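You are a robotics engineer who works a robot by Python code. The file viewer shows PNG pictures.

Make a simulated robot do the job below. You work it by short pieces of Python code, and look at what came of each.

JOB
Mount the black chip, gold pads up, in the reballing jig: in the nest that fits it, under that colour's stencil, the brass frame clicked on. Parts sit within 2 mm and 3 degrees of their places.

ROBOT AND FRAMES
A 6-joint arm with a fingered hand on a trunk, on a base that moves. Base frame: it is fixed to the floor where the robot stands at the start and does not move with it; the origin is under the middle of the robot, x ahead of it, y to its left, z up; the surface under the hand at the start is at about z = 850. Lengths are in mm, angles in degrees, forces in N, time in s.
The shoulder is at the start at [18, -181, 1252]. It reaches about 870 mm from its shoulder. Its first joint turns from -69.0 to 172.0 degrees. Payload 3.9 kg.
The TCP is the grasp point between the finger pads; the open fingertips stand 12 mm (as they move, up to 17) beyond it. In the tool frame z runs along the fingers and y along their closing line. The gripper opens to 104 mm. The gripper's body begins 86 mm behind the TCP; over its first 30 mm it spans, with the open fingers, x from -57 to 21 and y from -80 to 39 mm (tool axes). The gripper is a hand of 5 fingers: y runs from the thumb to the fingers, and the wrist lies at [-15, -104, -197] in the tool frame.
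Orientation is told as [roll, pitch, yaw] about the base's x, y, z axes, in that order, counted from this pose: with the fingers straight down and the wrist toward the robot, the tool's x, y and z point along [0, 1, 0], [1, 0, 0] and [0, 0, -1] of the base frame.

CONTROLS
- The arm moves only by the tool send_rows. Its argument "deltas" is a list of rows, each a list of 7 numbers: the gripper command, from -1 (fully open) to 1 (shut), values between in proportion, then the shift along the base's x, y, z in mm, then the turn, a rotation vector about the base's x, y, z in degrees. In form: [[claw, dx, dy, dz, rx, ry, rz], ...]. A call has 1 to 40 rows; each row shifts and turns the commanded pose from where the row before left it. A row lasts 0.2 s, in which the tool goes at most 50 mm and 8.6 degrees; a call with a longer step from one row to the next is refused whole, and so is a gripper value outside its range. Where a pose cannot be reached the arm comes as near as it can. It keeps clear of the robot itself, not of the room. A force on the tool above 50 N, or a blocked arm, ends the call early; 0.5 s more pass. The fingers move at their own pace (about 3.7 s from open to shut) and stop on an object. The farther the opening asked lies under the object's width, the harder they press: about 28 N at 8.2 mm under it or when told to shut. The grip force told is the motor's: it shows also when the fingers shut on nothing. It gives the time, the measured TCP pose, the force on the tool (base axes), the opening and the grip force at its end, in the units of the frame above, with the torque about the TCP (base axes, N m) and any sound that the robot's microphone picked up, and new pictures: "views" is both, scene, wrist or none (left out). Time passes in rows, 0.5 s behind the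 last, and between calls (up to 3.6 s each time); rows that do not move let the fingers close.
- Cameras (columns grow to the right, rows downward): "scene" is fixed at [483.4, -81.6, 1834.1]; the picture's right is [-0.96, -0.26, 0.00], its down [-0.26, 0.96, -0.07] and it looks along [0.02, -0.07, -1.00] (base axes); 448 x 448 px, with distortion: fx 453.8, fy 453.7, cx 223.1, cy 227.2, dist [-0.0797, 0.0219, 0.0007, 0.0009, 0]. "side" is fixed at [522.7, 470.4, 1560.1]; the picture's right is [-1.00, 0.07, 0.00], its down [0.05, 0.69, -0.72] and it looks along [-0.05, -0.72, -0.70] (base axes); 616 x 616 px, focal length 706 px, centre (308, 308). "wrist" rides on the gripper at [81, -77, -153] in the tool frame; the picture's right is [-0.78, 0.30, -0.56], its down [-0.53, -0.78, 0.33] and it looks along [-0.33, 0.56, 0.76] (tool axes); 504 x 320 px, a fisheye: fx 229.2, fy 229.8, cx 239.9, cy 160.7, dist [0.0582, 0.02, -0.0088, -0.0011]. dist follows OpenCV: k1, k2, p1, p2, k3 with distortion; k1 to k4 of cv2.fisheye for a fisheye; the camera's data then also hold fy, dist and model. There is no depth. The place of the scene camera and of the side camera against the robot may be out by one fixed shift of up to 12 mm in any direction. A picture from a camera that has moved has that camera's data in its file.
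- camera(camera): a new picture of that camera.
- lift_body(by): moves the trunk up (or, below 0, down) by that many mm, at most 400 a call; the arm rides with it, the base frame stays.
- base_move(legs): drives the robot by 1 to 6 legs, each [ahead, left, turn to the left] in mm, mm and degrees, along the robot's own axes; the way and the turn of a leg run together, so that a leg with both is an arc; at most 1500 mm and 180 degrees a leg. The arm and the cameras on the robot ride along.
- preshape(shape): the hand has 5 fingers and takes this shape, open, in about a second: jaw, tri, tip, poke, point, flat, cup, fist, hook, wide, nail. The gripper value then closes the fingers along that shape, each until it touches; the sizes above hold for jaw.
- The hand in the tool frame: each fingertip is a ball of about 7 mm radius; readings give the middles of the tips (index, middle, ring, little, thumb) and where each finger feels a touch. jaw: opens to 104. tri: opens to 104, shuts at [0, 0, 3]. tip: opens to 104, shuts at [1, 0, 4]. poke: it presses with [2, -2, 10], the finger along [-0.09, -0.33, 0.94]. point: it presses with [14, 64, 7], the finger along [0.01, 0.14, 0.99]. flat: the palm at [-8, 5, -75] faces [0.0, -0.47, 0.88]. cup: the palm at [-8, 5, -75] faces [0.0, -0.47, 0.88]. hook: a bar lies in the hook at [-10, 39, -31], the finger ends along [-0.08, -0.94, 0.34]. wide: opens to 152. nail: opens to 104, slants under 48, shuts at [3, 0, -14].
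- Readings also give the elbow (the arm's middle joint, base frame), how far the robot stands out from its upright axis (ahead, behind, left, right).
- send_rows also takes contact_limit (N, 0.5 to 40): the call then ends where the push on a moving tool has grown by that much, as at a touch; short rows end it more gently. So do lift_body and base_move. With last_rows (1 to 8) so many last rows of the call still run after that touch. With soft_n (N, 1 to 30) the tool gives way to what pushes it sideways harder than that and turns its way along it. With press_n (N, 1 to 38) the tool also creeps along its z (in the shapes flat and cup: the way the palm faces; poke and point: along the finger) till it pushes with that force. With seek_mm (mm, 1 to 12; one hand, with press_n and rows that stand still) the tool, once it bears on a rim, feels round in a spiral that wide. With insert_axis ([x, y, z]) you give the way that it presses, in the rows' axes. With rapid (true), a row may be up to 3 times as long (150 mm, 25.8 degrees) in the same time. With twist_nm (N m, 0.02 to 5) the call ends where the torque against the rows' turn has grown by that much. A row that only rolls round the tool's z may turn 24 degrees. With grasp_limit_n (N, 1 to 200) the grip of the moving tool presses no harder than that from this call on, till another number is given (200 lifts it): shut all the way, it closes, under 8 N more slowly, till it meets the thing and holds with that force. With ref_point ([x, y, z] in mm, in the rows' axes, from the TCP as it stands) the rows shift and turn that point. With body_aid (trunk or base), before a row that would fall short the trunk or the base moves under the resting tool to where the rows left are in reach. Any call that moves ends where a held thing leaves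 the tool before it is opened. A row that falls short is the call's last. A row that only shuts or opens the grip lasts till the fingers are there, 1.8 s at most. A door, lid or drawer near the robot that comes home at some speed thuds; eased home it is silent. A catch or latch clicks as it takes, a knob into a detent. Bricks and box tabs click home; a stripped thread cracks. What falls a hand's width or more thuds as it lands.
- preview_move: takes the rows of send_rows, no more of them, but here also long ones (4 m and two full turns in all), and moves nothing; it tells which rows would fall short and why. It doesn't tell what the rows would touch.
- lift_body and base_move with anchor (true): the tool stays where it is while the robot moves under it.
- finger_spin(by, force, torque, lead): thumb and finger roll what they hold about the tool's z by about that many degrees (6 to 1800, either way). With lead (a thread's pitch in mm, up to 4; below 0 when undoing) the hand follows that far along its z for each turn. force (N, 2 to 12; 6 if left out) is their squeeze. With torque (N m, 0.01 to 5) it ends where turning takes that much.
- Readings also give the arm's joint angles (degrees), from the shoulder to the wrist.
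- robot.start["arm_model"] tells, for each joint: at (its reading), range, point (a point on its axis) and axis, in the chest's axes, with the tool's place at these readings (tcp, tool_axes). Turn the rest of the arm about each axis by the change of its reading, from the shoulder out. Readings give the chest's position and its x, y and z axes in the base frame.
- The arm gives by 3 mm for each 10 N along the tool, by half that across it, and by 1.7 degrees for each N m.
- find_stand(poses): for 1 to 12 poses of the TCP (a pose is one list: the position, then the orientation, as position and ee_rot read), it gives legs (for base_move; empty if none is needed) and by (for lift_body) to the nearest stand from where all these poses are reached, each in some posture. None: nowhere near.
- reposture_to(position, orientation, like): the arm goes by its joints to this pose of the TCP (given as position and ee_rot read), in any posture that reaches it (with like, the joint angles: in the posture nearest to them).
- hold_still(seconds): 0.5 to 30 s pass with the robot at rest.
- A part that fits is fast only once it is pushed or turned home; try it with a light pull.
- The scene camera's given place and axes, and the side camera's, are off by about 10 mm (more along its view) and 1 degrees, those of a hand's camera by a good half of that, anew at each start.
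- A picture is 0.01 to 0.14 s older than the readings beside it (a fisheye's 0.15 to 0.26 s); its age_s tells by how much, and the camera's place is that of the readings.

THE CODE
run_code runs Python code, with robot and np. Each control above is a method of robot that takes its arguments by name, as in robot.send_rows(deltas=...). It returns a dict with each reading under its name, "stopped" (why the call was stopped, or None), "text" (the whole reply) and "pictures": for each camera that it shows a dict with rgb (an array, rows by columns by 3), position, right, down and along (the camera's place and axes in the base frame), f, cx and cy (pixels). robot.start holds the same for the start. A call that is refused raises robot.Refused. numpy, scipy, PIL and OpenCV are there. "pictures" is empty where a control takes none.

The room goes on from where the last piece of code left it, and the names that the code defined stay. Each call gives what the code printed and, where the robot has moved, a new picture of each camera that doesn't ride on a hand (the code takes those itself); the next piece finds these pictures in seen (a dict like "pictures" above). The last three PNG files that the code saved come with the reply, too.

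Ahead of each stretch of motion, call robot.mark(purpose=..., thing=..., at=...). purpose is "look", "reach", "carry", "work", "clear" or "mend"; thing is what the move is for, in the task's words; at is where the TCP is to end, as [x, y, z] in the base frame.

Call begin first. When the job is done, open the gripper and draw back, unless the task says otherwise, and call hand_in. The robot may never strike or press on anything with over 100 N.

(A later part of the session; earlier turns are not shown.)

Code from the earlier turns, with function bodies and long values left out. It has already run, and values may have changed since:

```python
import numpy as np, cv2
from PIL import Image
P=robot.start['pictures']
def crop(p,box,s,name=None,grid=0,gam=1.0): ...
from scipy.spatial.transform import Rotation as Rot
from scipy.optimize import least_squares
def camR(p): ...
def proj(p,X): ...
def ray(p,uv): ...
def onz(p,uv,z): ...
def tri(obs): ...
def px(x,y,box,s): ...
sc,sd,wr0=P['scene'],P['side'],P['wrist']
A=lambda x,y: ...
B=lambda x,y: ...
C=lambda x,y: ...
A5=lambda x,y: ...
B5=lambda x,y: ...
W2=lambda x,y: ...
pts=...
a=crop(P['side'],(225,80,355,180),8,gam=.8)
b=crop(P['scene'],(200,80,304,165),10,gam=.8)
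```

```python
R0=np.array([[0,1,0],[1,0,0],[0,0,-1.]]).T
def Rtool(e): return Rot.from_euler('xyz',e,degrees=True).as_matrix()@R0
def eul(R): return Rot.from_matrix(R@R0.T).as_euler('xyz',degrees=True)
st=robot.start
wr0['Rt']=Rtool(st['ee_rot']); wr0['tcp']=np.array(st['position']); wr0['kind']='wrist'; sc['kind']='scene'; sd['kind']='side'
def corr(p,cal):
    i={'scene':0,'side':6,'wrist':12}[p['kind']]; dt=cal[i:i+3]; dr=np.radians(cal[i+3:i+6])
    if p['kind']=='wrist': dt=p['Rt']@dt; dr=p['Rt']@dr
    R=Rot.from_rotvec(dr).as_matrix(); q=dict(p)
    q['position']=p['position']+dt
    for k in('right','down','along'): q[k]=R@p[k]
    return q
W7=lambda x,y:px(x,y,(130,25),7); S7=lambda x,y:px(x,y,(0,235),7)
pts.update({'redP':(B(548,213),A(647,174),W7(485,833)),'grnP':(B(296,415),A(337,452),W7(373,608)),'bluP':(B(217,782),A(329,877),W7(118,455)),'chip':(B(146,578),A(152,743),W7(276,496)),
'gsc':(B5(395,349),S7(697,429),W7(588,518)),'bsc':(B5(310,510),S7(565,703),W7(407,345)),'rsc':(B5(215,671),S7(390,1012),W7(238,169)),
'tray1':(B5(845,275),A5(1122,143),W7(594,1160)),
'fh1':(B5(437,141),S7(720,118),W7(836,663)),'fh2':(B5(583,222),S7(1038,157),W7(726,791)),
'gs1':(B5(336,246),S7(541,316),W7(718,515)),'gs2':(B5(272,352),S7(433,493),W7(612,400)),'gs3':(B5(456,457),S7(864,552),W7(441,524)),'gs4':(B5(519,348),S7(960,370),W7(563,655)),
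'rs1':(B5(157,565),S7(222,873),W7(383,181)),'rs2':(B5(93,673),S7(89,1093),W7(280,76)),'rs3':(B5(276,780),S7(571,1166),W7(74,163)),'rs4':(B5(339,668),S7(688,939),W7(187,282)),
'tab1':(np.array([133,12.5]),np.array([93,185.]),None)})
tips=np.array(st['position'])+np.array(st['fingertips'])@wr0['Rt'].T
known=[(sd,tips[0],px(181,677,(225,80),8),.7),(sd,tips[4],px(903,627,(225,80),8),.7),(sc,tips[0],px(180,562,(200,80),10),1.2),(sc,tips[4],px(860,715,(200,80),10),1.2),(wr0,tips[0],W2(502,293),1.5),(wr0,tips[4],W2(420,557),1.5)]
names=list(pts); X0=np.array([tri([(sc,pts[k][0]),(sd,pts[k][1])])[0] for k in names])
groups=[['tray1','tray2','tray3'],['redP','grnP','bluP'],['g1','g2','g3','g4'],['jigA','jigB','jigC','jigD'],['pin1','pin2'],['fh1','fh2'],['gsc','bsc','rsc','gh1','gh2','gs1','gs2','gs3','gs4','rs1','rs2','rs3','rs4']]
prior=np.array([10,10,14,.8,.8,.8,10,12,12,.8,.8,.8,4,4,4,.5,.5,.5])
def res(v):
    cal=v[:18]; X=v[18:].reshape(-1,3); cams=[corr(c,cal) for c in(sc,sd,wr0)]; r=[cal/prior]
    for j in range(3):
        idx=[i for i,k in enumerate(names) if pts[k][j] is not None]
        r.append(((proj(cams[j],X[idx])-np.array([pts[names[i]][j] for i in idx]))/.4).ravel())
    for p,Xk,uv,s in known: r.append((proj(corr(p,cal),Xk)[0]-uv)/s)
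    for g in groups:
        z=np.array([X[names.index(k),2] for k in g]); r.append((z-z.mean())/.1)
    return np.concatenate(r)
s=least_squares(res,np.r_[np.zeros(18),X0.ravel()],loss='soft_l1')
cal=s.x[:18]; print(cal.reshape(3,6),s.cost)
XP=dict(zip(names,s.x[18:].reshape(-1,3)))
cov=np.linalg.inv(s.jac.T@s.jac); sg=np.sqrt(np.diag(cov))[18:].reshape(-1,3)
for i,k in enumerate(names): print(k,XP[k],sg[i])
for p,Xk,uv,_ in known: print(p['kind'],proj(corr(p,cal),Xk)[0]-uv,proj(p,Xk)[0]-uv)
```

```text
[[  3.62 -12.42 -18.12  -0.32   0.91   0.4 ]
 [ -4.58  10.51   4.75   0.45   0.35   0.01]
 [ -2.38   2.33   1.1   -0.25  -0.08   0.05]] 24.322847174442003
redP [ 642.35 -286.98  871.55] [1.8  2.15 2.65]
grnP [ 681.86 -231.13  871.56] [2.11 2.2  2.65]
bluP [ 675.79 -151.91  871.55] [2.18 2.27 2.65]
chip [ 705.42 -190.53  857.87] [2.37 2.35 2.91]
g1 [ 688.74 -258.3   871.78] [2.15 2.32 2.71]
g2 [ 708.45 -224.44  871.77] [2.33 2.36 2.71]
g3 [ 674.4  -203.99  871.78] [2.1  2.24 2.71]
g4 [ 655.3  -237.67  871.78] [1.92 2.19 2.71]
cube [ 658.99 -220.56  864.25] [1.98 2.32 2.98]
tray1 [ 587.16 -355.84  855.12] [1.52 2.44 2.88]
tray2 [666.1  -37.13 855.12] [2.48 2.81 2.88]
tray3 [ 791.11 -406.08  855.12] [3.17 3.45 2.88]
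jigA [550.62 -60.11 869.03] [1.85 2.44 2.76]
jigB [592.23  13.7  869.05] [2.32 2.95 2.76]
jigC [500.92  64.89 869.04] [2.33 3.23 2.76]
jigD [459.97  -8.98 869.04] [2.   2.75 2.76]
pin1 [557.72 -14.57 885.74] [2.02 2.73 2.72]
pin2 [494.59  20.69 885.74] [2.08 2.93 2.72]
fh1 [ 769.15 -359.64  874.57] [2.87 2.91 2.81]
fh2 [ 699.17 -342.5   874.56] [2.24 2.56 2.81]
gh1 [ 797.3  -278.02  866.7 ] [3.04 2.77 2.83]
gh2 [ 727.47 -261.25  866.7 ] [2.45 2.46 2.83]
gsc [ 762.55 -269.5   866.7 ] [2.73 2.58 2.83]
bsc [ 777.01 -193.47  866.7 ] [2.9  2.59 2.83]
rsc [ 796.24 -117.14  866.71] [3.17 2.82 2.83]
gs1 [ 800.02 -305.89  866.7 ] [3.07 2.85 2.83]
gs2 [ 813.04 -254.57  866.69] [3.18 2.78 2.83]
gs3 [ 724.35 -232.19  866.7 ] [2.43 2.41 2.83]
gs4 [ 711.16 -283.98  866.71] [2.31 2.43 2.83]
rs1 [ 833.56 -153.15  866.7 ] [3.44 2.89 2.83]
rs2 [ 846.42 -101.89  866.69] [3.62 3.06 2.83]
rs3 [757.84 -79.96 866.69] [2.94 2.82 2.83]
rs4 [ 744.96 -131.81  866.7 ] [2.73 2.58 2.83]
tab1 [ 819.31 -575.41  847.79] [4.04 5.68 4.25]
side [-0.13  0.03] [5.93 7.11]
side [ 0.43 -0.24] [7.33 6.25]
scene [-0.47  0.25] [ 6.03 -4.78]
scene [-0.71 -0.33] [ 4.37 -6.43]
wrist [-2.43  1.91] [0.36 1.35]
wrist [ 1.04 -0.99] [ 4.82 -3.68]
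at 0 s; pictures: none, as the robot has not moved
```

```python
from scipy.ndimage import map_coordinates
prm={}; pri={}
def setp(k,v,s=None): 
    prm[k]=float(v); pri[k]=(float(v),s if s else 50.)
for i in range(18): prm['c%d'%i]=cal[i]; pri['c%d'%i]=(0,prior[i])
def getcal(q): return np.array([q['c%d'%i] for i in range(18)])
def addobj(n,x,y,a): setp(n+'.x',x);setp(n+'.y',y);setp(n+'.a',a)
def ev(e,q): return e(q) if callable(e) else (q[e] if isinstance(e,str) else e)
def objT(n,q):
    R=Rot.from_euler('z',q[n+'.a'],degrees=True).as_matrix()
    if n+'.rx' in q: R=R@Rot.from_rotvec(np.radians([q[n+'.rx'],q[n+'.ry'],0])).as_matrix()
    return R,np.array([q[n+'.x'],q[n+'.y'],q[n+'.z'] if n+'.z' in q else ev(ZB[n],q)])
def camq(p,q):
    c=corr(p,getcal(q)); k=p.get('id','')
    if k+'.dx' in q:
        R=Rot.from_rotvec(np.radians([q[k+'.ra'],q[k+'.rb'],q[k+'.rc']])).as_matrix()
        c['position']=p['tcp']+R@(c['position']-p['tcp'])+[q[k+'.dx'],q[k+'.dy'],q[k+'.dz']]
        for a in('right','down','along'): c[a]=R@c[a]
    return c
NS=[(1,0),(0,1),(-1,0),(0,-1)]
def gen(f,q,cpos,fr=None):
    R,t=objT(f['o'],q); z=ev(f['z'],q)
    if f['t']=='circ':
        a=np.arange(12)*np.pi/6; r=ev(f['r'],q); N=np.c_[np.cos(a),np.sin(a),0*a]
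        X=N*r+[ev(f['cx'],q),0,z]; T=np.c_[-np.sin(a),np.cos(a),0*a]
    else:
        h=np.array([ev(f['l'],q),ev(f['w'],q)])/2
        if fr is None:
            c=(cpos-t)@R; fr=[('zb' in f) and (c[:2]@n>abs(h@n)) for n in NS]
        X=[];T=[];N=[]; m=f.get('n',8); u=np.linspace(-1,1,m)*f.get('e',.78)
        for n,b in zip(NS,fr):
            n=np.array(n); tt=np.array([-n[1],n[0]])
            X.append(np.c_[n*h+u[:,None]*tt*h,np.full(m,ev(f['zb'],q) if b else z)]); T+=[[*tt,0]]*m; N+=[[*n,0]]*m
        X=np.vstack(X)
    return X@R.T+t,np.array(T)@R.T,np.array(N)@R.T,fr
def measure(p,fn,q,W=2.5,keep=None):
    f=F[fn]; c=camq(p,q); X,T,N,fr=gen(f,q,c['position']); uv=proj(c,X); t=proj(c,X+T*.5)-uv; t/=np.linalg.norm(t,axis=1)[:,None]
    n=np.c_[t[:,1],-t[:,0]]; n*=np.sign(((proj(c,X+N*.5)-uv)*n).sum(1))[:,None]
    W=min(W,f.get('W',9)); s=np.linspace(-W,W,21); im=p['rgb'].astype(float); pr=0
    for dt in([-.7,0,.7] if f['t']!='circ' else [0,0,0]):
        g=uv[:,None]+n[:,None]*s[None,:,None]+t[:,None]*dt
        pr=pr+np.stack([map_coordinates(im[...,k],[g[...,1],g[...,0]],order=1,mode='nearest') for k in range(3)],-1)/3
    a=pr[:,:2].mean(1); b=pr[:,-2:].mean(1); d=a-b; con=np.linalg.norm(d,axis=1)
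    w=np.clip(((pr-b[:,None])*d[:,None]).sum(-1)/np.maximum(con**2,1)[:,None],0,1)
    off=-W+((w[:,1:]+w[:,:-1])/2).sum(1)*(s[1]-s[0])
    H,Wd=im.shape[:2]
    ok=(con>25)&(uv[:,0]>3)&(uv[:,1]>3)&(uv[:,0]<Wd-4)&(uv[:,1]<H-4)
    if 'ci' in f: ok&=f['ci'](a)
    if 'co' in f: ok&=f['co'](b)
    if 'mask' in p: ok&=~p['mask'][np.clip(uv[:,1].round().astype(int),0,H-1),np.clip(uv[:,0].round().astype(int),0,Wd-1)]
    if keep is not None: ok&=np.isin(np.arange(len(uv))//(len(uv)//4),keep)
    return dict(p=p,fn=fn,fr=fr,ok=ok,tg=(uv+n*off[:,None])[ok],n=n[ok])
def fit(obs,free,q,it=3,extra=None,W=2.5,sb=.2,verbose=True):
    q=dict(q)
    for k in range(it):
        M=[measure(o[0],o[1],q,W,o[2] if len(o)>2 else None) for o in obs]; M=[m for m in M if m['ok'].sum()>2]
        def rs(v,sep=False):
            q.update(zip(free,v)); cs={}; r=[]
            for m in M:
                i=id(m['p'])
                if i not in cs: cs[i]=camq(m['p'],q)
                X=gen(F[m['fn']],q,None,m['fr'])[0][m['ok']]
                e=((proj(cs[i],X)-m['tg'])*m['n']).sum(1); sg=.25
                b=np.clip(e,-.8,.8).sum()/(len(e)+(sg/sb)**2); r.append(np.r_[(e-b)/sg,b/sb])
            if sep: return r
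            r.append([(q[k]-pri[k][0])/pri[k][1] for k in free])
            if extra: r.append(extra(q))
            return np.concatenate(r)
        s=least_squares(rs,[q[k] for k in free],loss='soft_l1',f_scale=1.5,max_nfev=8,x_scale='jac'); q.update(zip(free,s.x))
    sg=np.sqrt(np.diag(np.linalg.pinv(s.jac.T@s.jac)))
    if verbose: print(' '.join('%s/%s:n%d,%.2f,b%.2f'%(m['p'].get('id',m['p']['kind']),m['fn'],len(r)-1,np.std(r[:-1])*.25,r[-1]*sb) for m,r in zip(M,rs(s.x,True))))
    return q,dict(zip(free,sg)),M
def overlay(p,q,fns,box,s,name=None,M=None,gam=.8,pts3=None):
    a=crop(p,box,s,gam=gam); c=camq(p,q)
    tp=lambda u:(int(round((u[0]-box[0]+.5)*s-.5)),int(round((u[1]-box[1]+.5)*s-.5)))
    for fn in fns:
        for u in proj(c,gen(F[fn],q,c['position'])[0]): cv2.circle(a,tp(u),2,(255,0,255),-1)
    for m in M or []:
        if m['p'] is p:
            for u in m['tg']: cv2.circle(a,tp(u),1,(255,255,0),-1)
    if pts3 is not None:
        for u in proj(c,pts3): cv2.drawMarker(a,tp(u),(255,60,0),cv2.MARKER_CROSS,12,1)
    if name: Image.fromarray(a).save(name)
    return a
for k,v in dict(zt=855,hn=16.6,wn=40,zs=866.7,ls=91,ws=53,sq=32,zf=874.6,tf=8,lf=91,wf=53,zj=869,hj=17,lj=104,wj=84,pd=36,hs=16.7,rs=6.5,pg=15.5,pr=11,pbl=18,pbw=13,cl=14,cw=14,hc=2,rh=2.7,lt=329,wt=210,ro=54,hr=5,ri=41).items(): setp(k,v,4)
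setp('hc',1.8,.5)
addobj('gn',681.9,-231.1,-30.5);addobj('rn',642.3,-287,-14);addobj('bn',675.8,-151.9,-14);addobj('ch',705.4,-190.5,-12)
addobj('gs',762.4,-269.3,-13.9);addobj('bs',777,-193.5,-14);addobj('rs',796,-117,-13.8);addobj('fr',734.2,-351,-13.8);addobj('jg',526,2.5,-29.2);addobj('tr',730,-221.6,76.1)
ZB={'gn':lambda q:q['zt']+q['hn'],'ch':lambda q:q['zt']+q['hc'],'gs':'zs','bs':'zs','rs':'zs','fr':'zf','jg':'zj','tr':'zt'}; ZB['rn']=ZB['bn']=ZB['gn']
isg=lambda c:(c[:,1]>1.6*c[:,0])&(c[:,1]>1.25*c[:,2])
F={}
for o,l,w in(('gn','pg','pg'),('rn','pr','pr'),('bn','pbl','pbw')):
    F[o]=dict(o=o,t='r',l='wn',w='wn',z=0,zb=lambda q:-q['hn']); F[o+'p']=dict(o=o,t='r',l=l,w=w,z=0,n=4,e=.5)
for o in('gs','bs','rs'):
    F[o]=dict(o=o,t='r',l='ls',w='ws',z=0,zb=-1.2); F[o+'q']=dict(o=o,t='r',l='sq',w='sq',z=0,e=.7)
F['gn']['ci']=F['gs']['ci']=F['gnp']['co']=F['gsq']['co']=isg
F['ch']=dict(o='ch',t='r',l='cl',w='cw',z=0,zb=lambda q:-q['hc'],n=5,e=.6,W=2)
F['fr']=dict(o='fr',t='r',l='lf',w='wf',z=0,zb=lambda q:-q['tf'],ci=lambda c:(c[:,0]>1.7*c[:,2])&(c[:,0]>c[:,1]))
F['jg']=dict(o='jg',t='r',l='lj',w='wj',z=0,zb=lambda q:-q['hj'],n=12,e=.85)
F['jro']=dict(o='jg',t='r',l='ro',w='ro',z='hr',e=.7,W=1.8)
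F['tr']=dict(o='tr',t='r',l='lt',w='wt',z=0,n=14,e=.9)
obs0=[(p,f) for p in(sc,sd,wr0) for f in F if not(f=='jro' and p is not sd)]
def kn(q): return np.concatenate([(proj(camq(p,q),X)[0]-uv)/s for p,X,uv,s in known])
import time; t0=time.time()
prm,sg,M=fit(obs0,list(prm),prm,extra=kn); print(time.time()-t0)
print(' '.join('%s=%.2f(%.2f)'%(k,prm[k],sg[k]) for k in prm))
overlay(sd,prm,F,(0,230,340,505),4,'a.png',M); overlay(sc,prm,F,(35,75,225,345),5,'b.png',M);overlay(wr0,prm,F,(0,20,280,200),5,'c.png',M)
```

```text
scene/gn:n32,0.12,b-0.10 scene/gnp:n16,0.05,b0.01 scene/rn:n32,0.13,b0.05 scene/rnp:n16,0.11,b0.03 scene/bn:n32,0.11,b-0.10 scene/bnp:n16,0.11,b-0.09 scene/gs:n32,0.09,b0.12 scene/gsq:n32,0.07,b-0.01 scene/bs:n32,0.08,b0.11 scene/bsq:n32,0.06,b-0.01 scene/rs:n32,0.12,b0.11 scene/rsq:n32,0.06,b-0.02 scene/ch:n20,0.09,b-0.14 scene/fr:n32,0.16,b-0.08 scene/jg:n44,0.47,b0.17 scene/tr:n56,0.12,b0.36 side/gn:n29,0.14,b-0.05 side/gnp:n16,0.07,b0.05 side/rn:n32,0.10,b-0.01 side/rnp:n16,0.13,b0.09 side/bn:n32,0.13,b-0.05 side/bnp:n16,0.13,b0.17 side/gs:n32,0.19,b0.20 side/gsq:n32,0.15,b-0.05 side/bs:n32,0.14,b0.22 side/bsq:n32,0.15,b-0.06 side/rs:n32,0.21,b0.27 side/rsq:n32,0.15,b-0.10 side/ch:n20,0.09,b0.07 side/fr:n32,0.35,b-0.05 side/jg:n48,0.51,b0.19 side/jro:n32,0.23,b-0.01 side/tr:n50,0.15,b0.32 wrist/gn:n30,0.13,b0.05 wrist/gnp:n16,0.07,b-0.08 wrist/rn:n32,0.11,b0.01 wrist/rnp:n16,0.07,b-0.14 wrist/bn:n32,0.13,b-0.01 wrist/bnp:n16,0.15,b-0.05 wrist/gs:n31,0.27,b0.17 wrist/gsq:n32,0.19,b-0.16 wrist/bs:n32,0.28,b0.25 wrist/bsq:n32,0.19,b-0.18 wrist/rs:n32,0.36,b0.15 wrist/rsq:n32,0.28,b-0.14 wrist/ch:n20,0.07,b0.11 wrist/fr:n31,0.20,b0.12 wrist/jg:n26,0.29,b-0.09 wrist/tr:n54,0.53,b0.04
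10.818859338760376
c0=5.36(3.15) c1=-7.79(2.82) c2=-20.00(4.14) c3=-0.63(0.16) c4=0.95(0.19) c5=0.22(0.31) c6=-5.00(4.30) c7=12.25(4.16) c8=-0.49(2.91) c9=0.14(0.06) c10=0.16(0.08) c11=-0.08(0.31) c12=-2.81(1.17) c13=0.80(0.90) c14=-0.15(1.40) c15=-0.39(0.10) c16=-0.12(0.08) c17=0.03(0.31) zt=857.32(1.47) hn=14.91(0.16) wn=38.98(0.33) zs=868.08(1.44) ls=92.08(0.58) ws=54.31(0.43) sq=34.48(0.33) zf=874.58(1.45) tf=10.62(0.57) lf=89.62(0.67) wf=52.66(0.56) zj=872.96(1.52) hj=22.51(1.33) lj=102.45(0.78) wj=81.77(0.88) pd=36.00(4.00) hs=16.70(4.00) rs=6.50(4.00) pg=15.84(0.49) pr=12.21(0.48) pbl=19.26(0.50) pbw=12.56(0.52) cl=14.39(0.48) cw=14.59(0.51) hc=1.60(0.29) rh=2.70(4.00) lt=329.18(1.74) wt=210.35(1.18) ro=53.12(0.59) hr=3.58(0.61) ri=41.00(4.00) gn.x=682.38(1.26) gn.y=-231.97(1.62) gn.a=-31.26(0.43) rn.x=642.76(1.04) rn.y=-288.00(1.45) rn.a=-14.14(0.43) bn.x=676.39(1.42) bn.y=-152.47(1.71) bn.a=-14.06(0.42) ch.x=705.73(1.44) ch.y=-191.28(1.76) ch.a=-10.38(1.25) gs.x=762.45(1.59) gs.y=-270.19(1.94) gs.a=-14.05(0.35) bs.x=777.03(1.74) bs.y=-193.99(2.05) bs.a=-14.05(0.34) rs.x=796.01(1.99) rs.y=-117.62(2.25) rs.a=-13.97(0.34) fr.x=735.09(1.49) fr.y=-352.83(1.87) fr.a=-13.92(0.37) jg.x=527.63(1.76) jg.y=3.28(1.88) jg.a=-29.53(0.32) tr.x=728.49(1.49) tr.y=-221.68(1.83) tr.a=76.02(0.31)
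at 0 s; pictures: a.png, b.png, c.png
```

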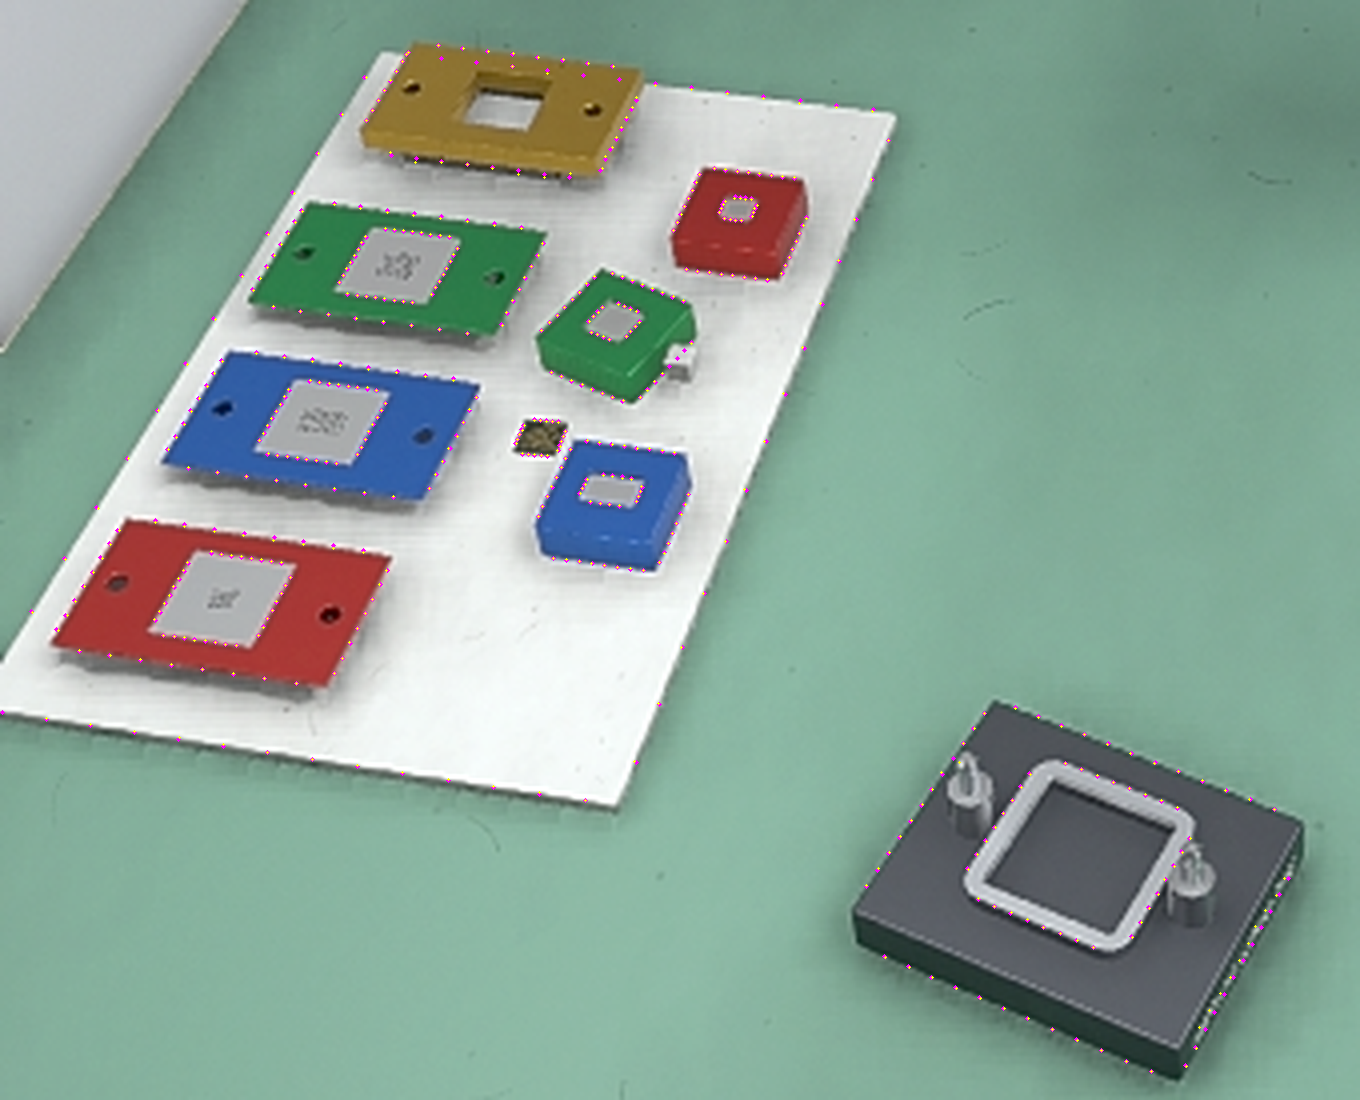

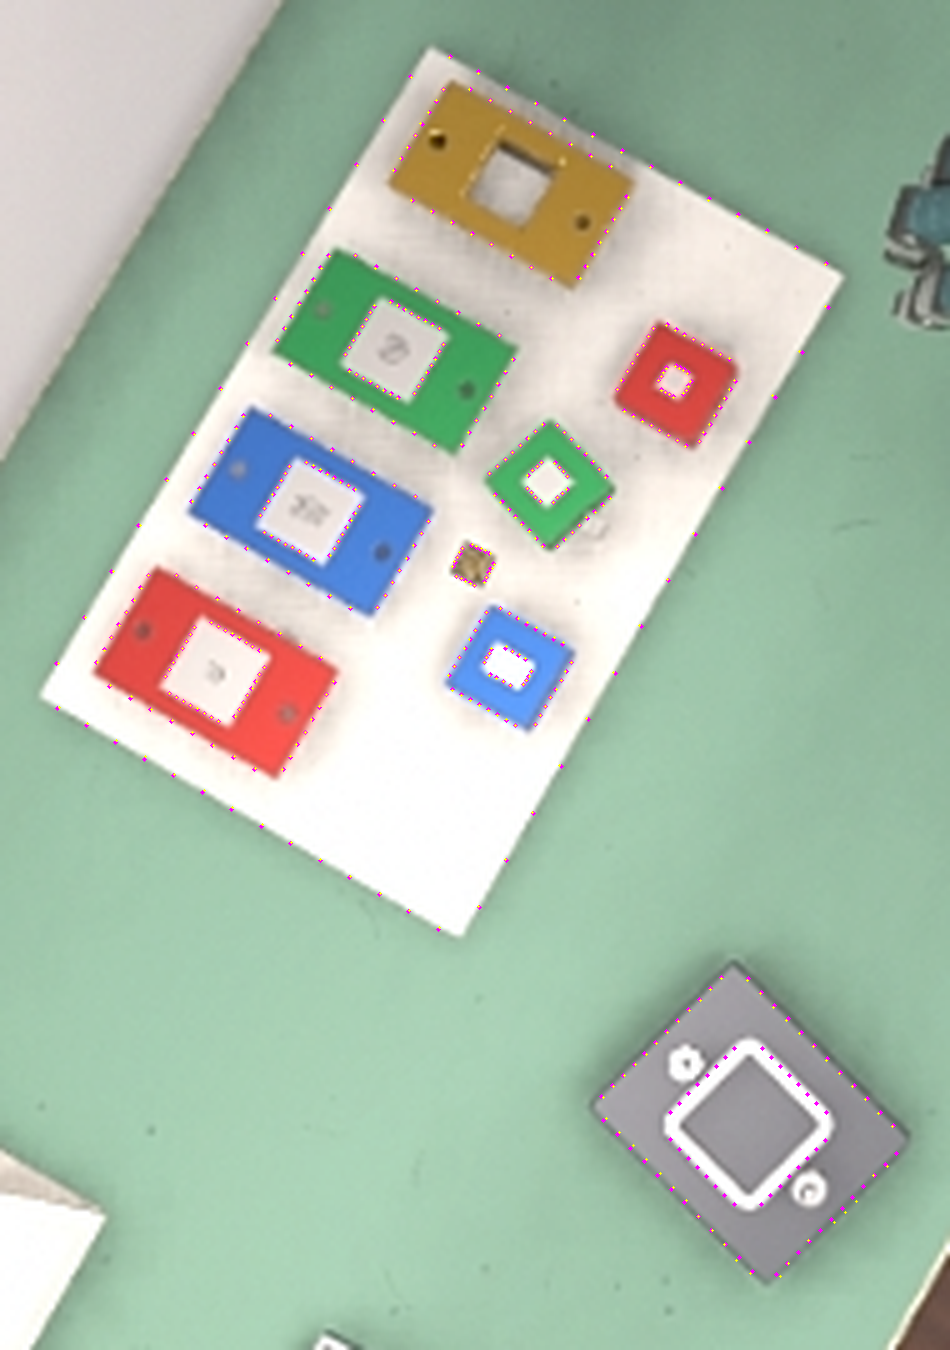

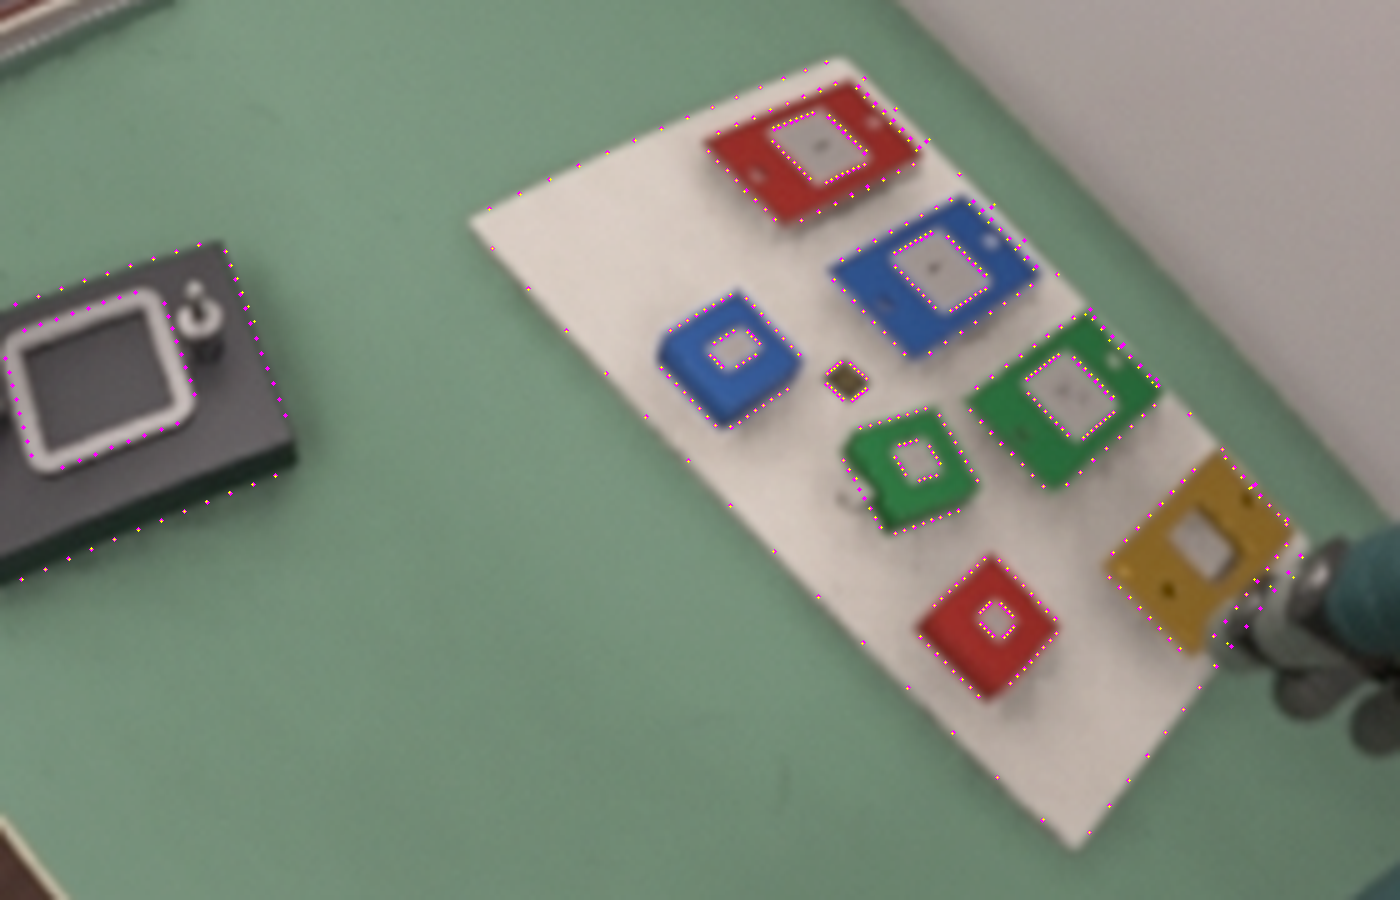

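```python
last=robot.start
def path(wps,claw,v=40,w=7.5,start=None,ease=True):
    # wps: list of (pos, euler); smooth curve through them
    from scipy.interpolate import PchipInterpolator
    p0,e0=start if start else (last['position'],last['ee_rot'])
    Pn=np.array([p0]+[a for a,b in wps],float); E=np.array([e0]+[b for a,b in wps],float)
    Rr=Rot.from_euler('xyz',E,degrees=True)
    d=np.maximum(np.maximum(np.linalg.norm(np.diff(Pn,axis=0),axis=1)/v,np.degrees((Rr[1:]*Rr[:-1].inv()).magnitude())/w),1e-3)
    s=np.r_[0,np.cumsum(d)]; f=PchipInterpolator(s,np.c_[Pn,E]); n=max(1,int(np.ceil(s[-1])))
    while True:
        u=np.linspace(0,1,n+1)
        if ease and n>2: u=.4*u+.6*(u*u*(3-2*u))
        Y=f(u*s[-1]); Rr=Rot.from_euler('xyz',Y[:,3:],degrees=True)
        dp=np.diff(Y[:,:3],axis=0); dr=np.degrees((Rr[1:]*Rr[:-1].inv()).as_rotvec())
        if np.linalg.norm(dp,axis=1).max()<=v*1.1 and np.linalg.norm(dr,axis=1).max()<=w*1.1: break
        n+=1
    return [[float(claw),*map(float,a),*map(float,b)] for a,b in zip(dp,dr)]
def show(r,full=False):
    global last; last=r
    if full: print(r['text'])
    else: print({k:v for k,v in r.items() if k not in('text','pictures','elbow','trunk travel left (down, up)','robot x, y, heading','stands out','chest position','chest axes')})
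    return r
def cl(o): return float(1-2*o/104.)
for nm,pos,yaw in [('nest',(682,-232,872),58.8),('nestup',(682,-232,940),58.8),('jig',(527,3,888),60.5),('jigup',(527,3,950),60.5),('chip',(706,-191,858),79),('chip2',(706,-191,858),-11),('jig2',(527,3,888),-29.5),('sten',(762,-270,868),76),('frame',(735,-352,872),76)]:
    dr=np.degrees((Rot.from_euler('z',yaw,degrees=True)*Rot.from_euler('xyz',last['ee_rot'],degrees=True).inv()).as_rotvec())
    r=robot.preview_move(deltas=[[-1,*(np.array(pos)-last['position']),*dr]]); print(nm,r['text'])
print(robot.find_stand(poses=[[682,-232,872,0,0,58.8],[527,3,888,0,0,60.5],[706,-191,858,0,0,79],[762,-270,868,0,0,76],[735,-352,872,0,0,76]])['text'])
```

```text
nest would fall short: row 1 (row 1: the arm is stretched; short by 18.0 mm and 4.0 degrees; the last pose is in reach with the trunk moved by -50.0 mm; with body_aid the robot looks for a place from which the rows are in reach)
fingertips at the last pose, as now bent (base frame): [[707.0, -178.0, 871.0], [722.0, -186.0, 870.0], [736.0, -194.0, 874.0], [748.0, -204.0, 893.0], [651.0, -281.0, 871.0]]
nestup would fall short: row 1 (row 1: the arm is stretched; short by 5.0 mm and 1.0 degrees; the last pose is in reach with the trunk moved by -50.0 mm; with body_aid the robot looks for a place from which the rows are in reach)
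fingertips at the last pose, as now bent (base frame): [[707.0, -178.0, 939.0], [722.0, -186.0, 938.0], [736.0, -194.0, 942.0], [748.0, -204.0, 961.0], [651.0, -281.0, 939.0]]
jig would fall short: row 1 (row 1: the arm would meet the robot's body; short by 126.0 mm and 21.0 degrees; another posture of the arm reaches the last pose; with body_aid the robot looks for a place from which the rows are in reach)
fingertips at the last pose, as now bent (base frame): [[550.0, 58.0, 887.0], [565.0, 50.0, 886.0], [580.0, 42.0, 890.0], [592.0, 33.0, 909.0], [498.0, -47.0, 887.0]]
jigup would fall short: row 1 (row 1: the arm would meet the robot's body; short by 109.0 mm and 20.0 degrees; another posture of the arm reaches the last pose; with body_aid the robot looks for a place from which the rows are in reach)
fingertips at the last pose, as now bent (base frame): [[550.0, 58.0, 949.0], [565.0, 50.0, 948.0], [580.0, 42.0, 952.0], [592.0, 33.0, 971.0], [498.0, -47.0, 949.0]]
chip would fall short: row 1 (row 1: the arm is stretched; short by 63.0 mm and 15.0 degrees; the last pose is in reach with the trunk moved by -200.0 mm; with body_aid the robot looks for a place from which the rows are in reach)
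fingertips at the last pose, as now bent (base frame): [[711.0, -131.0, 857.0], [728.0, -134.0, 856.0], [744.0, -137.0, 860.0], [759.0, -142.0, 879.0], [694.0, -247.0, 857.0]]
chip2 every row is in reach
fingertips at the last pose, as now bent (base frame): [[764.0, -195.0, 857.0], [761.0, -212.0, 856.0], [758.0, -228.0, 860.0], [753.0, -242.0, 879.0], [648.0, -178.0, 857.0]]
jig2 would fall short: row 1 (row 1: the arm would meet the robot's body; short by 235.0 mm and 19.0 degrees; no clear posture reaches the last pose from here; it does with the base -141.0 mm ahead and 141.0 to the left; it does with the tool turned by [15.0, 26.0, 0.0] degrees about the base axes; with body_aid the robot looks for a place from which the rows are in reach)
fingertips at the last pose, as now bent (base frame): [[580.0, -19.0, 887.0], [573.0, -34.0, 886.0], [564.0, -49.0, 890.0], [555.0, -61.0, 909.0], [475.0, 34.0, 887.0]]
sten would fall short: row 1 (row 1: the arm is stretched; short by 108.0 mm and 24.0 degrees; no clear posture reaches the last pose from here; it does with the base 200.0 mm ahead and 0.0 to the left; with body_aid the robot looks for a place from which the rows are in reach)
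fingertips at the last pose, as now bent (base frame): [[770.0, -211.0, 867.0], [787.0, -214.0, 866.0], [803.0, -218.0, 870.0], [817.0, -224.0, 889.0], [747.0, -326.0, 867.0]]
frame would fall short: row 1 (row 1: the arm is stretched; short by 102.0 mm and 24.0 degrees; no clear posture reaches the last pose from here; it does with the base 100.0 mm ahead and 0.0 to the left and the trunk moved by -300.0; with body_aid the robot looks for a place from which the rows are in reach)
fingertips at the last pose, as now bent (base frame): [[743.0, -293.0, 871.0], [760.0, -296.0, 870.0], [776.0, -300.0, 874.0], [790.0, -306.0, 893.0], [720.0, -408.0, 871.0]]
legs: [[75.0, -150.0, 0.0], [0.0, 0.0, 30.0]]
by: -100.0
at 0 s; pictures: scene, side
```

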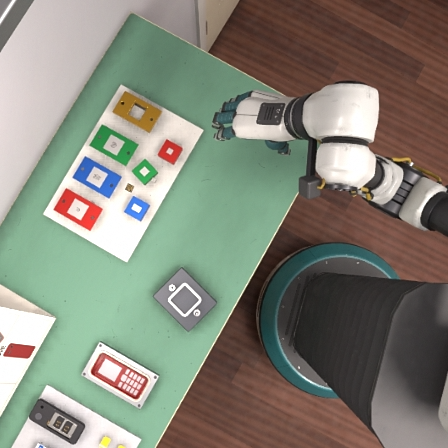

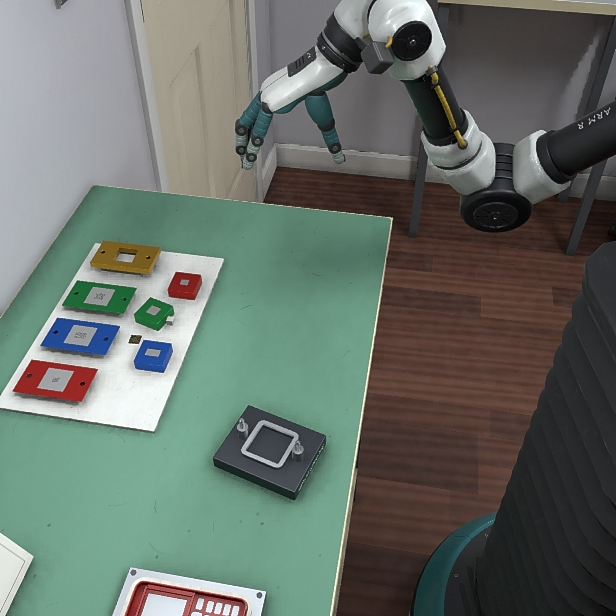

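```python
am=robot.start['arm_model']; q0=np.array(am['at']); AX=np.array(am['axis']); PT=np.array(am['point']); RG=np.array(am['range'])
JI=[0,1,3,4,5,6]
def rod(a,t):
    K=np.array([[0,-a[2],a[1]],[a[2],0,-a[0]],[-a[1],a[0],0]]); return np.eye(3)+np.sin(t)*K+(1-np.cos(t))*K@K
def fk(q):
    R=np.eye(3);t=np.zeros(3);ax=[];pt=[]
    for j in JI:
        a=AX[j]/np.linalg.norm(AX[j]); ax.append(R@a); pt.append(R@PT[j]+t)
        Rj=rod(a,np.radians(q[j]-q0[j])); t=R@(PT[j]-Rj@PT[j])+t; R=R@Rj
    return R@np.array(am['tcp'])+t, R@np.array(am['tool_axes']).T, np.array(ax),np.array(pt)
def ik(p,R,q):
    q=np.array(q,float)
    for i in range(40):
        pp,RR,ax,pt=fk(q); e=np.r_[p-pp,200*Rot.from_matrix(R@RR.T).as_rotvec()]
        if np.linalg.norm(e)<.3: break
        J=np.vstack([np.cross(ax,pp-pt).T,200*ax.T]); d=np.degrees(np.linalg.solve(J.T@J+25*np.eye(6),J.T@e)); d*=min(1,15/abs(d).max()); q[JI]+=d
    return q,np.linalg.norm(e),pt
CA=np.array(st['chest axes']).T; CP=np.array(st['chest position'])-[-1.2,3.9,0]
def tochest(pos,e,b):
    Rb=Rot.from_euler('z',b[2],degrees=True).as_matrix(); Rc=Rb@CA; pc=Rb@CP+[b[0],b[1],b[3]]
    return Rc.T@(np.array(pos)-pc),Rc.T@Rtool(e)
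keys=[('nest',(682,-232,872),58.8),('jig',(527,3,888),60.5),('jigup',(527,3,950),60.5),('chip',(706,-191,858),79),('chip2',(706,-191,858),-11),('sten',(762,-270,868),76),('frame',(735,-352,872),76),('frameup',(735,-352,940),76)]
for b in [(0,0,0,0),(75,-150,30,-100)]:
    print(b)
    for nm,pos,yaw in keys:
        q,e,pt=ik(*tochest(pos,(0,0,yaw),b),[40,40,0,70,0,-70,0]); print(nm,q.round(),round(e,1),pt[2].round(),pt[4].round())
c=camq(sd,prm); print(onz(c,[[392,217],[331,615],[93,185],[0,315]],853))
c=camq(sc,prm); print(onz(c,[[155,447],[298,190],[133,12.5]],853)); print(onz(c,[[258,320],[335,243]],250), onz(c,[[308,275],[295,335]],300))
a=crop(sd,(308,150,616,616),2,gam=.6);Image.fromarray(a).save('a.png'); crop(sc,(0,0,448,448),2,'b.png',gam=.6);crop(wr0,(0,0,504,320),2,'c.png',gam=.6)
```

```text
(0, 0, 0, 0)
nest [ 63.   8.   0.  32.  37. -77. -69.] 16.9 [ 357. -225.  -80.] [ 647. -318. -158.]
jig [ 30. -23.   0.  89.   9. -96. -50.] 0.3 [ 220.  -52. -247.] [ 514.  -90. -151.]
jigup [  35.  -24.    0.   93.    8. -104.  -47.] 0.0 [ 237.  -43. -228.] [512. -89. -89.]
chip [ 76.   5.   0.   6.  36. -76. -91.] 67.6 [ 357. -205.  -90.] [ 655. -280. -157.]
chip2 [ 53.  -6.   0.  39. -15. -55.  19.] 0.0 [ 320. -145. -173.] [ 627. -180. -178.]
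sten [ 71.  10.   0.  20.  36. -82. -87.] 119.1 [ 364. -234.  -36.] [ 645. -336. -132.]
frame [ 70.  16.   0.  21.  38. -87. -93.] 119.0 [ 357. -266.  -36.] [ 627. -396. -129.]
frameup [ 75.  16.   0.  22.  37. -93. -91.] 110.9 [ 358. -267.  -10.] [ 636. -399.  -73.]
(75, -150, 30, -100)
nest [ 18.  49.   0. 109.  62. -82. -12.] 0.0 [ 134. -426. -197.] [ 423. -432.  -69.]
jig [  26.  -23.    0.  119.   -6. -111.  -31.] 0.2 [ 200.  -48. -258.] [ 408. -153.  -54.]
jigup [  35.  -24.    0.  120.   -7. -120.  -29.] 0.0 [ 238.  -44. -229.] [ 406. -153.    8.]
chip [ 33.  35.   0.  92.  62. -95. -39.] 0.1 [ 211. -368. -210.] [ 492. -434.  -81.]
chip2 [ 28.  10.   0. 101. -13. -98.  33.] 0.3 [ 220. -236. -271.] [ 460. -288.  -82.]
sten [ 41.  42.   0.  74.  66. -94. -49.] 0.0 [ 223. -398. -165.] [ 496. -527.  -71.]
frame [ 29.  57.   0.  79.  83. -88. -51.] 0.0 [ 151. -457. -140.] [ 432. -584.  -68.]
frameup [ 36.  60.   0.  81.  85. -95. -46.] 0.0 [ 160. -464. -116.] [ 430. -584.   -0.]
[[ 312.33 -447.42  853.  ]
 [ 473.01  195.57  853.  ]
 [ 818.8  -572.72  853.  ]
 [ 902.31 -255.8   853.  ]]
[[ 504.9   316.83  853.  ]
 [ 356.76 -284.17  853.  ]
 [ 814.38 -575.15  853.  ]]
[[ 291.62   64.55  250.  ]
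 [ 101.76 -261.61  250.  ]] [[ 175.33 -128.11  300.  ]
 [ 166.13   75.18  300.  ]]
at 0 s; pictures: a.png, b.png, c.png
```

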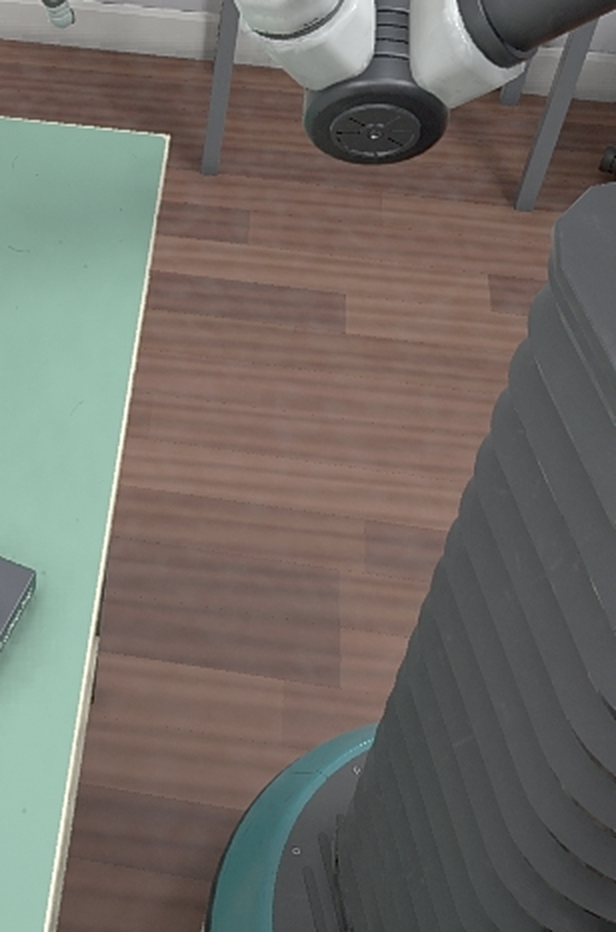

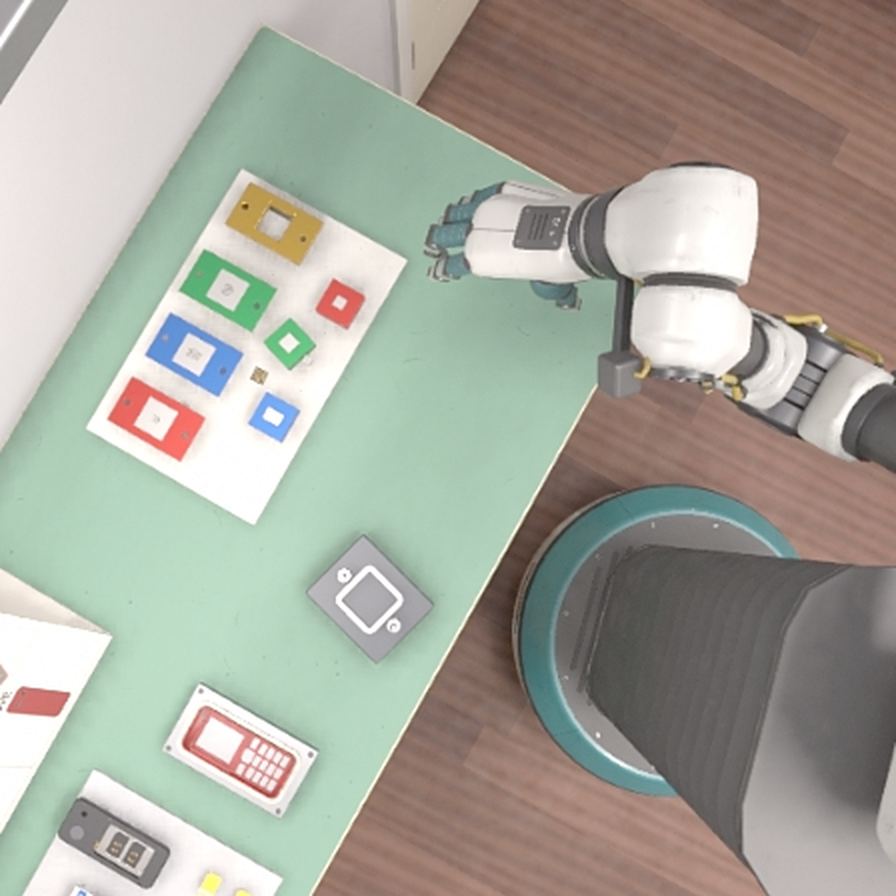

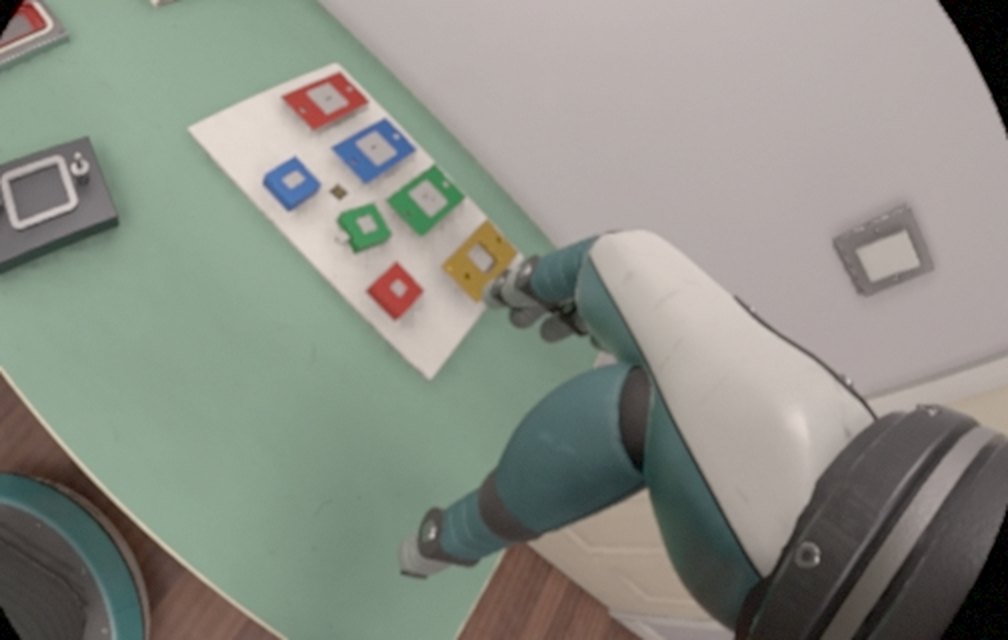

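```python
nT=np.array([.970,-.242]); tT=np.array([.242,.970])
keys=[('nest',(682,-232,872),58.8),('nestup',(682,-232,940),58.8),('jig',(527,3,885),60.5),('jigup',(527,3,930),60.5),('chip',(706,-191,845),79),('sten',(762,-270,868),76),('frame',(735,-352,872),76),('frameup',(735,-352,930),76)]
def score(b,pr=False):
    m=99
    for nm,pos,yaw in keys:
        q,e,pt=ik(*tochest(pos,(0,0,yaw),b),[35,25,0,80,40,-85,-35])
        mm=min(q[1]+2,q[3]-22,140-q[3],115+q[5],20+(1252+b[3]+pt[2][2]-950)/3)-(e>1)*100
        if pr: print(nm,q.round(),round(e,1),pt[2].round(),round(1252+b[3]+pt[2][2]))
        m=min(m,mm)
        if m<-5 and not pr: break
    return m
out=[];t0=time.time()
for dn in(50,85):
  for dt in range(-450,1,50):
    for h in range(-10,61,10):
      for dz in(0,-60):
        xy=nT*dn+tT*dt; b=(xy[0],xy[1],h,dz); out.append((score(b),dn,dt,h,dz,*xy))
out.sort(reverse=True); print(time.time()-t0); print(np.array(out[:25]).round())
o=out[0]; score((o[5],o[6],o[3],o[4]),True)
```

```text
2.159536600112915
[[  15.   50. -350.   60.  -60.  -36. -352.]
 [   9.   50. -250.   50.  -60.  -12. -255.]
 [   9.   50. -250.   50.    0.  -12. -255.]
 [   7.   85. -400.   60.  -60.  -14. -409.]
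 [   6.   85. -400.   60.    0.  -14. -409.]
 [   5.   50. -150.   40.    0.   12. -158.]
 [   4.   85. -450.   60.  -60.  -26. -457.]
 [   4.   50. -300.   50.  -60.  -24. -303.]
 [   3.   50. -150.   40.  -60.   12. -158.]
 [   3.   85. -250.   50.    0.   22. -263.]
 [  -1.   50. -350.   60.    0.  -36. -352.]
 [  -1.   50.  -50.   30.  -60.   36.  -61.]
 [  -1.   85. -300.   50.    0.   10. -312.]
 [  -1.   85. -300.   50.  -60.   10. -312.]
 [  -1.   50. -200.   40.  -60.    0. -206.]
 [  -1.   50. -200.   40.    0.    0. -206.]
 [  -2.   85.  -50.   30.    0.   70.  -69.]
 [  -2.   85. -150.   40.    0.   46. -166.]
 [  -2.   85.  -50.   30.  -60.   70.  -69.]
 [  -4.   85. -350.   50.    0.   -2. -360.]
 [  -4.   50. -100.   30.  -60.   24. -109.]
 [  -4.   85. -350.   50.  -60.   -2. -360.]
 [  -5.   85. -250.   10.    0.   22. -263.]
 [  -5.   50. -250.   40.    0.  -12. -255.]
 [  -5.   85. -400.   50.    0.  -14. -409.]]
nest [  4.  67.   0.  91.  66. -56.   2.] 0.3 [  78. -483. -124.] 1068
nestup [  2.  79.   0.  95.  75. -55.   7.] 0.2 [  71. -503.  -59.] 1133
jig [ 34.  13.   0.  92.  13. -87.  -0.] 0.0 [ 245. -254. -248.] 944
jigup [ 38.  14.   0.  94.  14. -94.   1.] 0.0 [ 262. -257. -232.] 960
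chip [ 32.  49.   0.  64.  65. -73. -40.] 0.0 [ 180. -429. -164.] 1028
sten [ 43.  55.   0.  45.  68. -76. -53.] 0.0 [ 190. -449. -117.] 1075
frame [  5.  77.   0.  64. 103. -61. -49.] 0.2 [  76. -500.  -71.] 1121
frameup [ -3.  88.   0.  67. 117. -58. -48.] 0.0 [  68. -509.   -8.] 1184
at 0 s; pictures: none, as the robot has not moved
```

```python
out=[];t0=time.time()
for dn in(0,20,40,60):
  for dt in range(-400,1,25):
    for h in range(30,71,5):
      for dz in(0,-40,-80):
        xy=nT*dn+tT*dt; b=(xy[0],xy[1],h,dz); out.append((score(b),dn,dt,h,dz,*xy))
out.sort(reverse=True); print(time.time()-t0); print(np.array(out[:12]).round()); print(np.array([o for o in out if o[4]==0][:10]).round())
def prev(b,seq):
    p=np.array(last['position']); R=Rtool(last['ee_rot']); rows=[]
    for pos,yaw in seq:
        pc,Rc=tochest(pos,(0,0,yaw),b); pw=CA@pc+st['chest position']; Rw=CA@Rc
        rows.append([-1,*(pw-p),*np.degrees(Rot.from_matrix(Rw@R.T).as_rotvec())]); p,R=pw,Rw
    return robot.preview_move(deltas=rows)['text'].split('\n')[0]
seq=[((682,-232,940),59),((682,-232,870),59),((682,-232,930),59),((527,3,950),60.5),((527,3,875),60.5),((527,3,930),60.5),((706,-191,900),79),((706,-191,845),79),((762,-270,920),76),((762,-270,865),76),((735,-352,865),76),((735,-352,940),76),((527,3,950),60.5)]
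for o in out[:3]+[o for o in out if o[4]==0][:4]:
    b=(o[5],o[6],o[3],o[4]); print(np.round(b),prev(b,seq))
```

```text
17.312286615371704
[[  15.   40. -350.   60.  -80.  -46. -349.]
 [  14.   60. -350.   60.  -40.  -27. -354.]
 [  13.   40. -300.   55.  -40.  -34. -301.]
 [  13.   40. -225.   50.    0.  -16. -228.]
 [  13.   60. -350.   60.    0.  -27. -354.]
 [  12.   60. -375.   60.  -80.  -33. -378.]
 [  11.   60. -375.   60.  -40.  -33. -378.]
 [  11.   40. -175.   45.    0.   -4. -179.]
 [  11.   40. -325.   55.  -80.  -40. -325.]
 [  11.   40. -250.   50.  -40.  -22. -252.]
 [  10.   60. -300.   55.  -40.  -14. -306.]
 [  10.   60. -400.   60.  -80.  -39. -403.]]
[[  13.   40. -225.   50.    0.  -16. -228.]
 [  13.   60. -350.   60.    0.  -27. -354.]
 [  11.   40. -175.   45.    0.   -4. -179.]
 [  10.   60. -300.   55.    0.  -14. -306.]
 [  10.   40. -275.   55.    0.  -28. -276.]
 [   8.   60. -325.   55.    0.  -20. -330.]
 [   8.   60.  -75.   35.    0.   40.  -87.]
 [   7.   60. -125.   40.    0.   28. -136.]
 [   7.   60. -250.   50.    0.   -2. -257.]
 [   5.   60. -200.   45.    0.   10. -209.]]
[ -46. -349.   60.  -80.] would fall short: row 13 (row 13: the arm can't take that pose from this posture; short by 389.0 mm and 15.0 degrees; another posture of the arm reaches the last pose; with body_aid the robot looks for a place from which the rows are in reach)
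[ -27. -354.   60.  -40.] would fall short: row 12, 13 (row 12: the arm can't take that pose from this posture; short by 16.0 mm and 0.0 degrees; another posture of the arm reaches the last pose; with body_aid the robot looks for a place from which the rows are in reach)
[ -34. -301.   55.  -40.] every row is in reach
[ -16. -228.   50.    0.] would fall short: row 1, 13 (row 1: the arm can't take that pose from this posture; short by 67.0 mm and 3.0 degrees; another posture of the arm reaches the last pose; with body_aid the robot looks for a place from which the rows are in reach)
[ -27. -354.   60.    0.] would fall short: row 13 (row 13: the arm can't take that pose from this posture; short by 127.0 mm and 4.0 degrees; another posture of the arm reaches the last pose; with body_aid the robot looks for a place from which the rows are in reach)
[  -4. -179.   45.    0.] every row is in reach
[ -14. -306.   55.    0.] every row is in reach
at 0 s; pictures: scene, side
```

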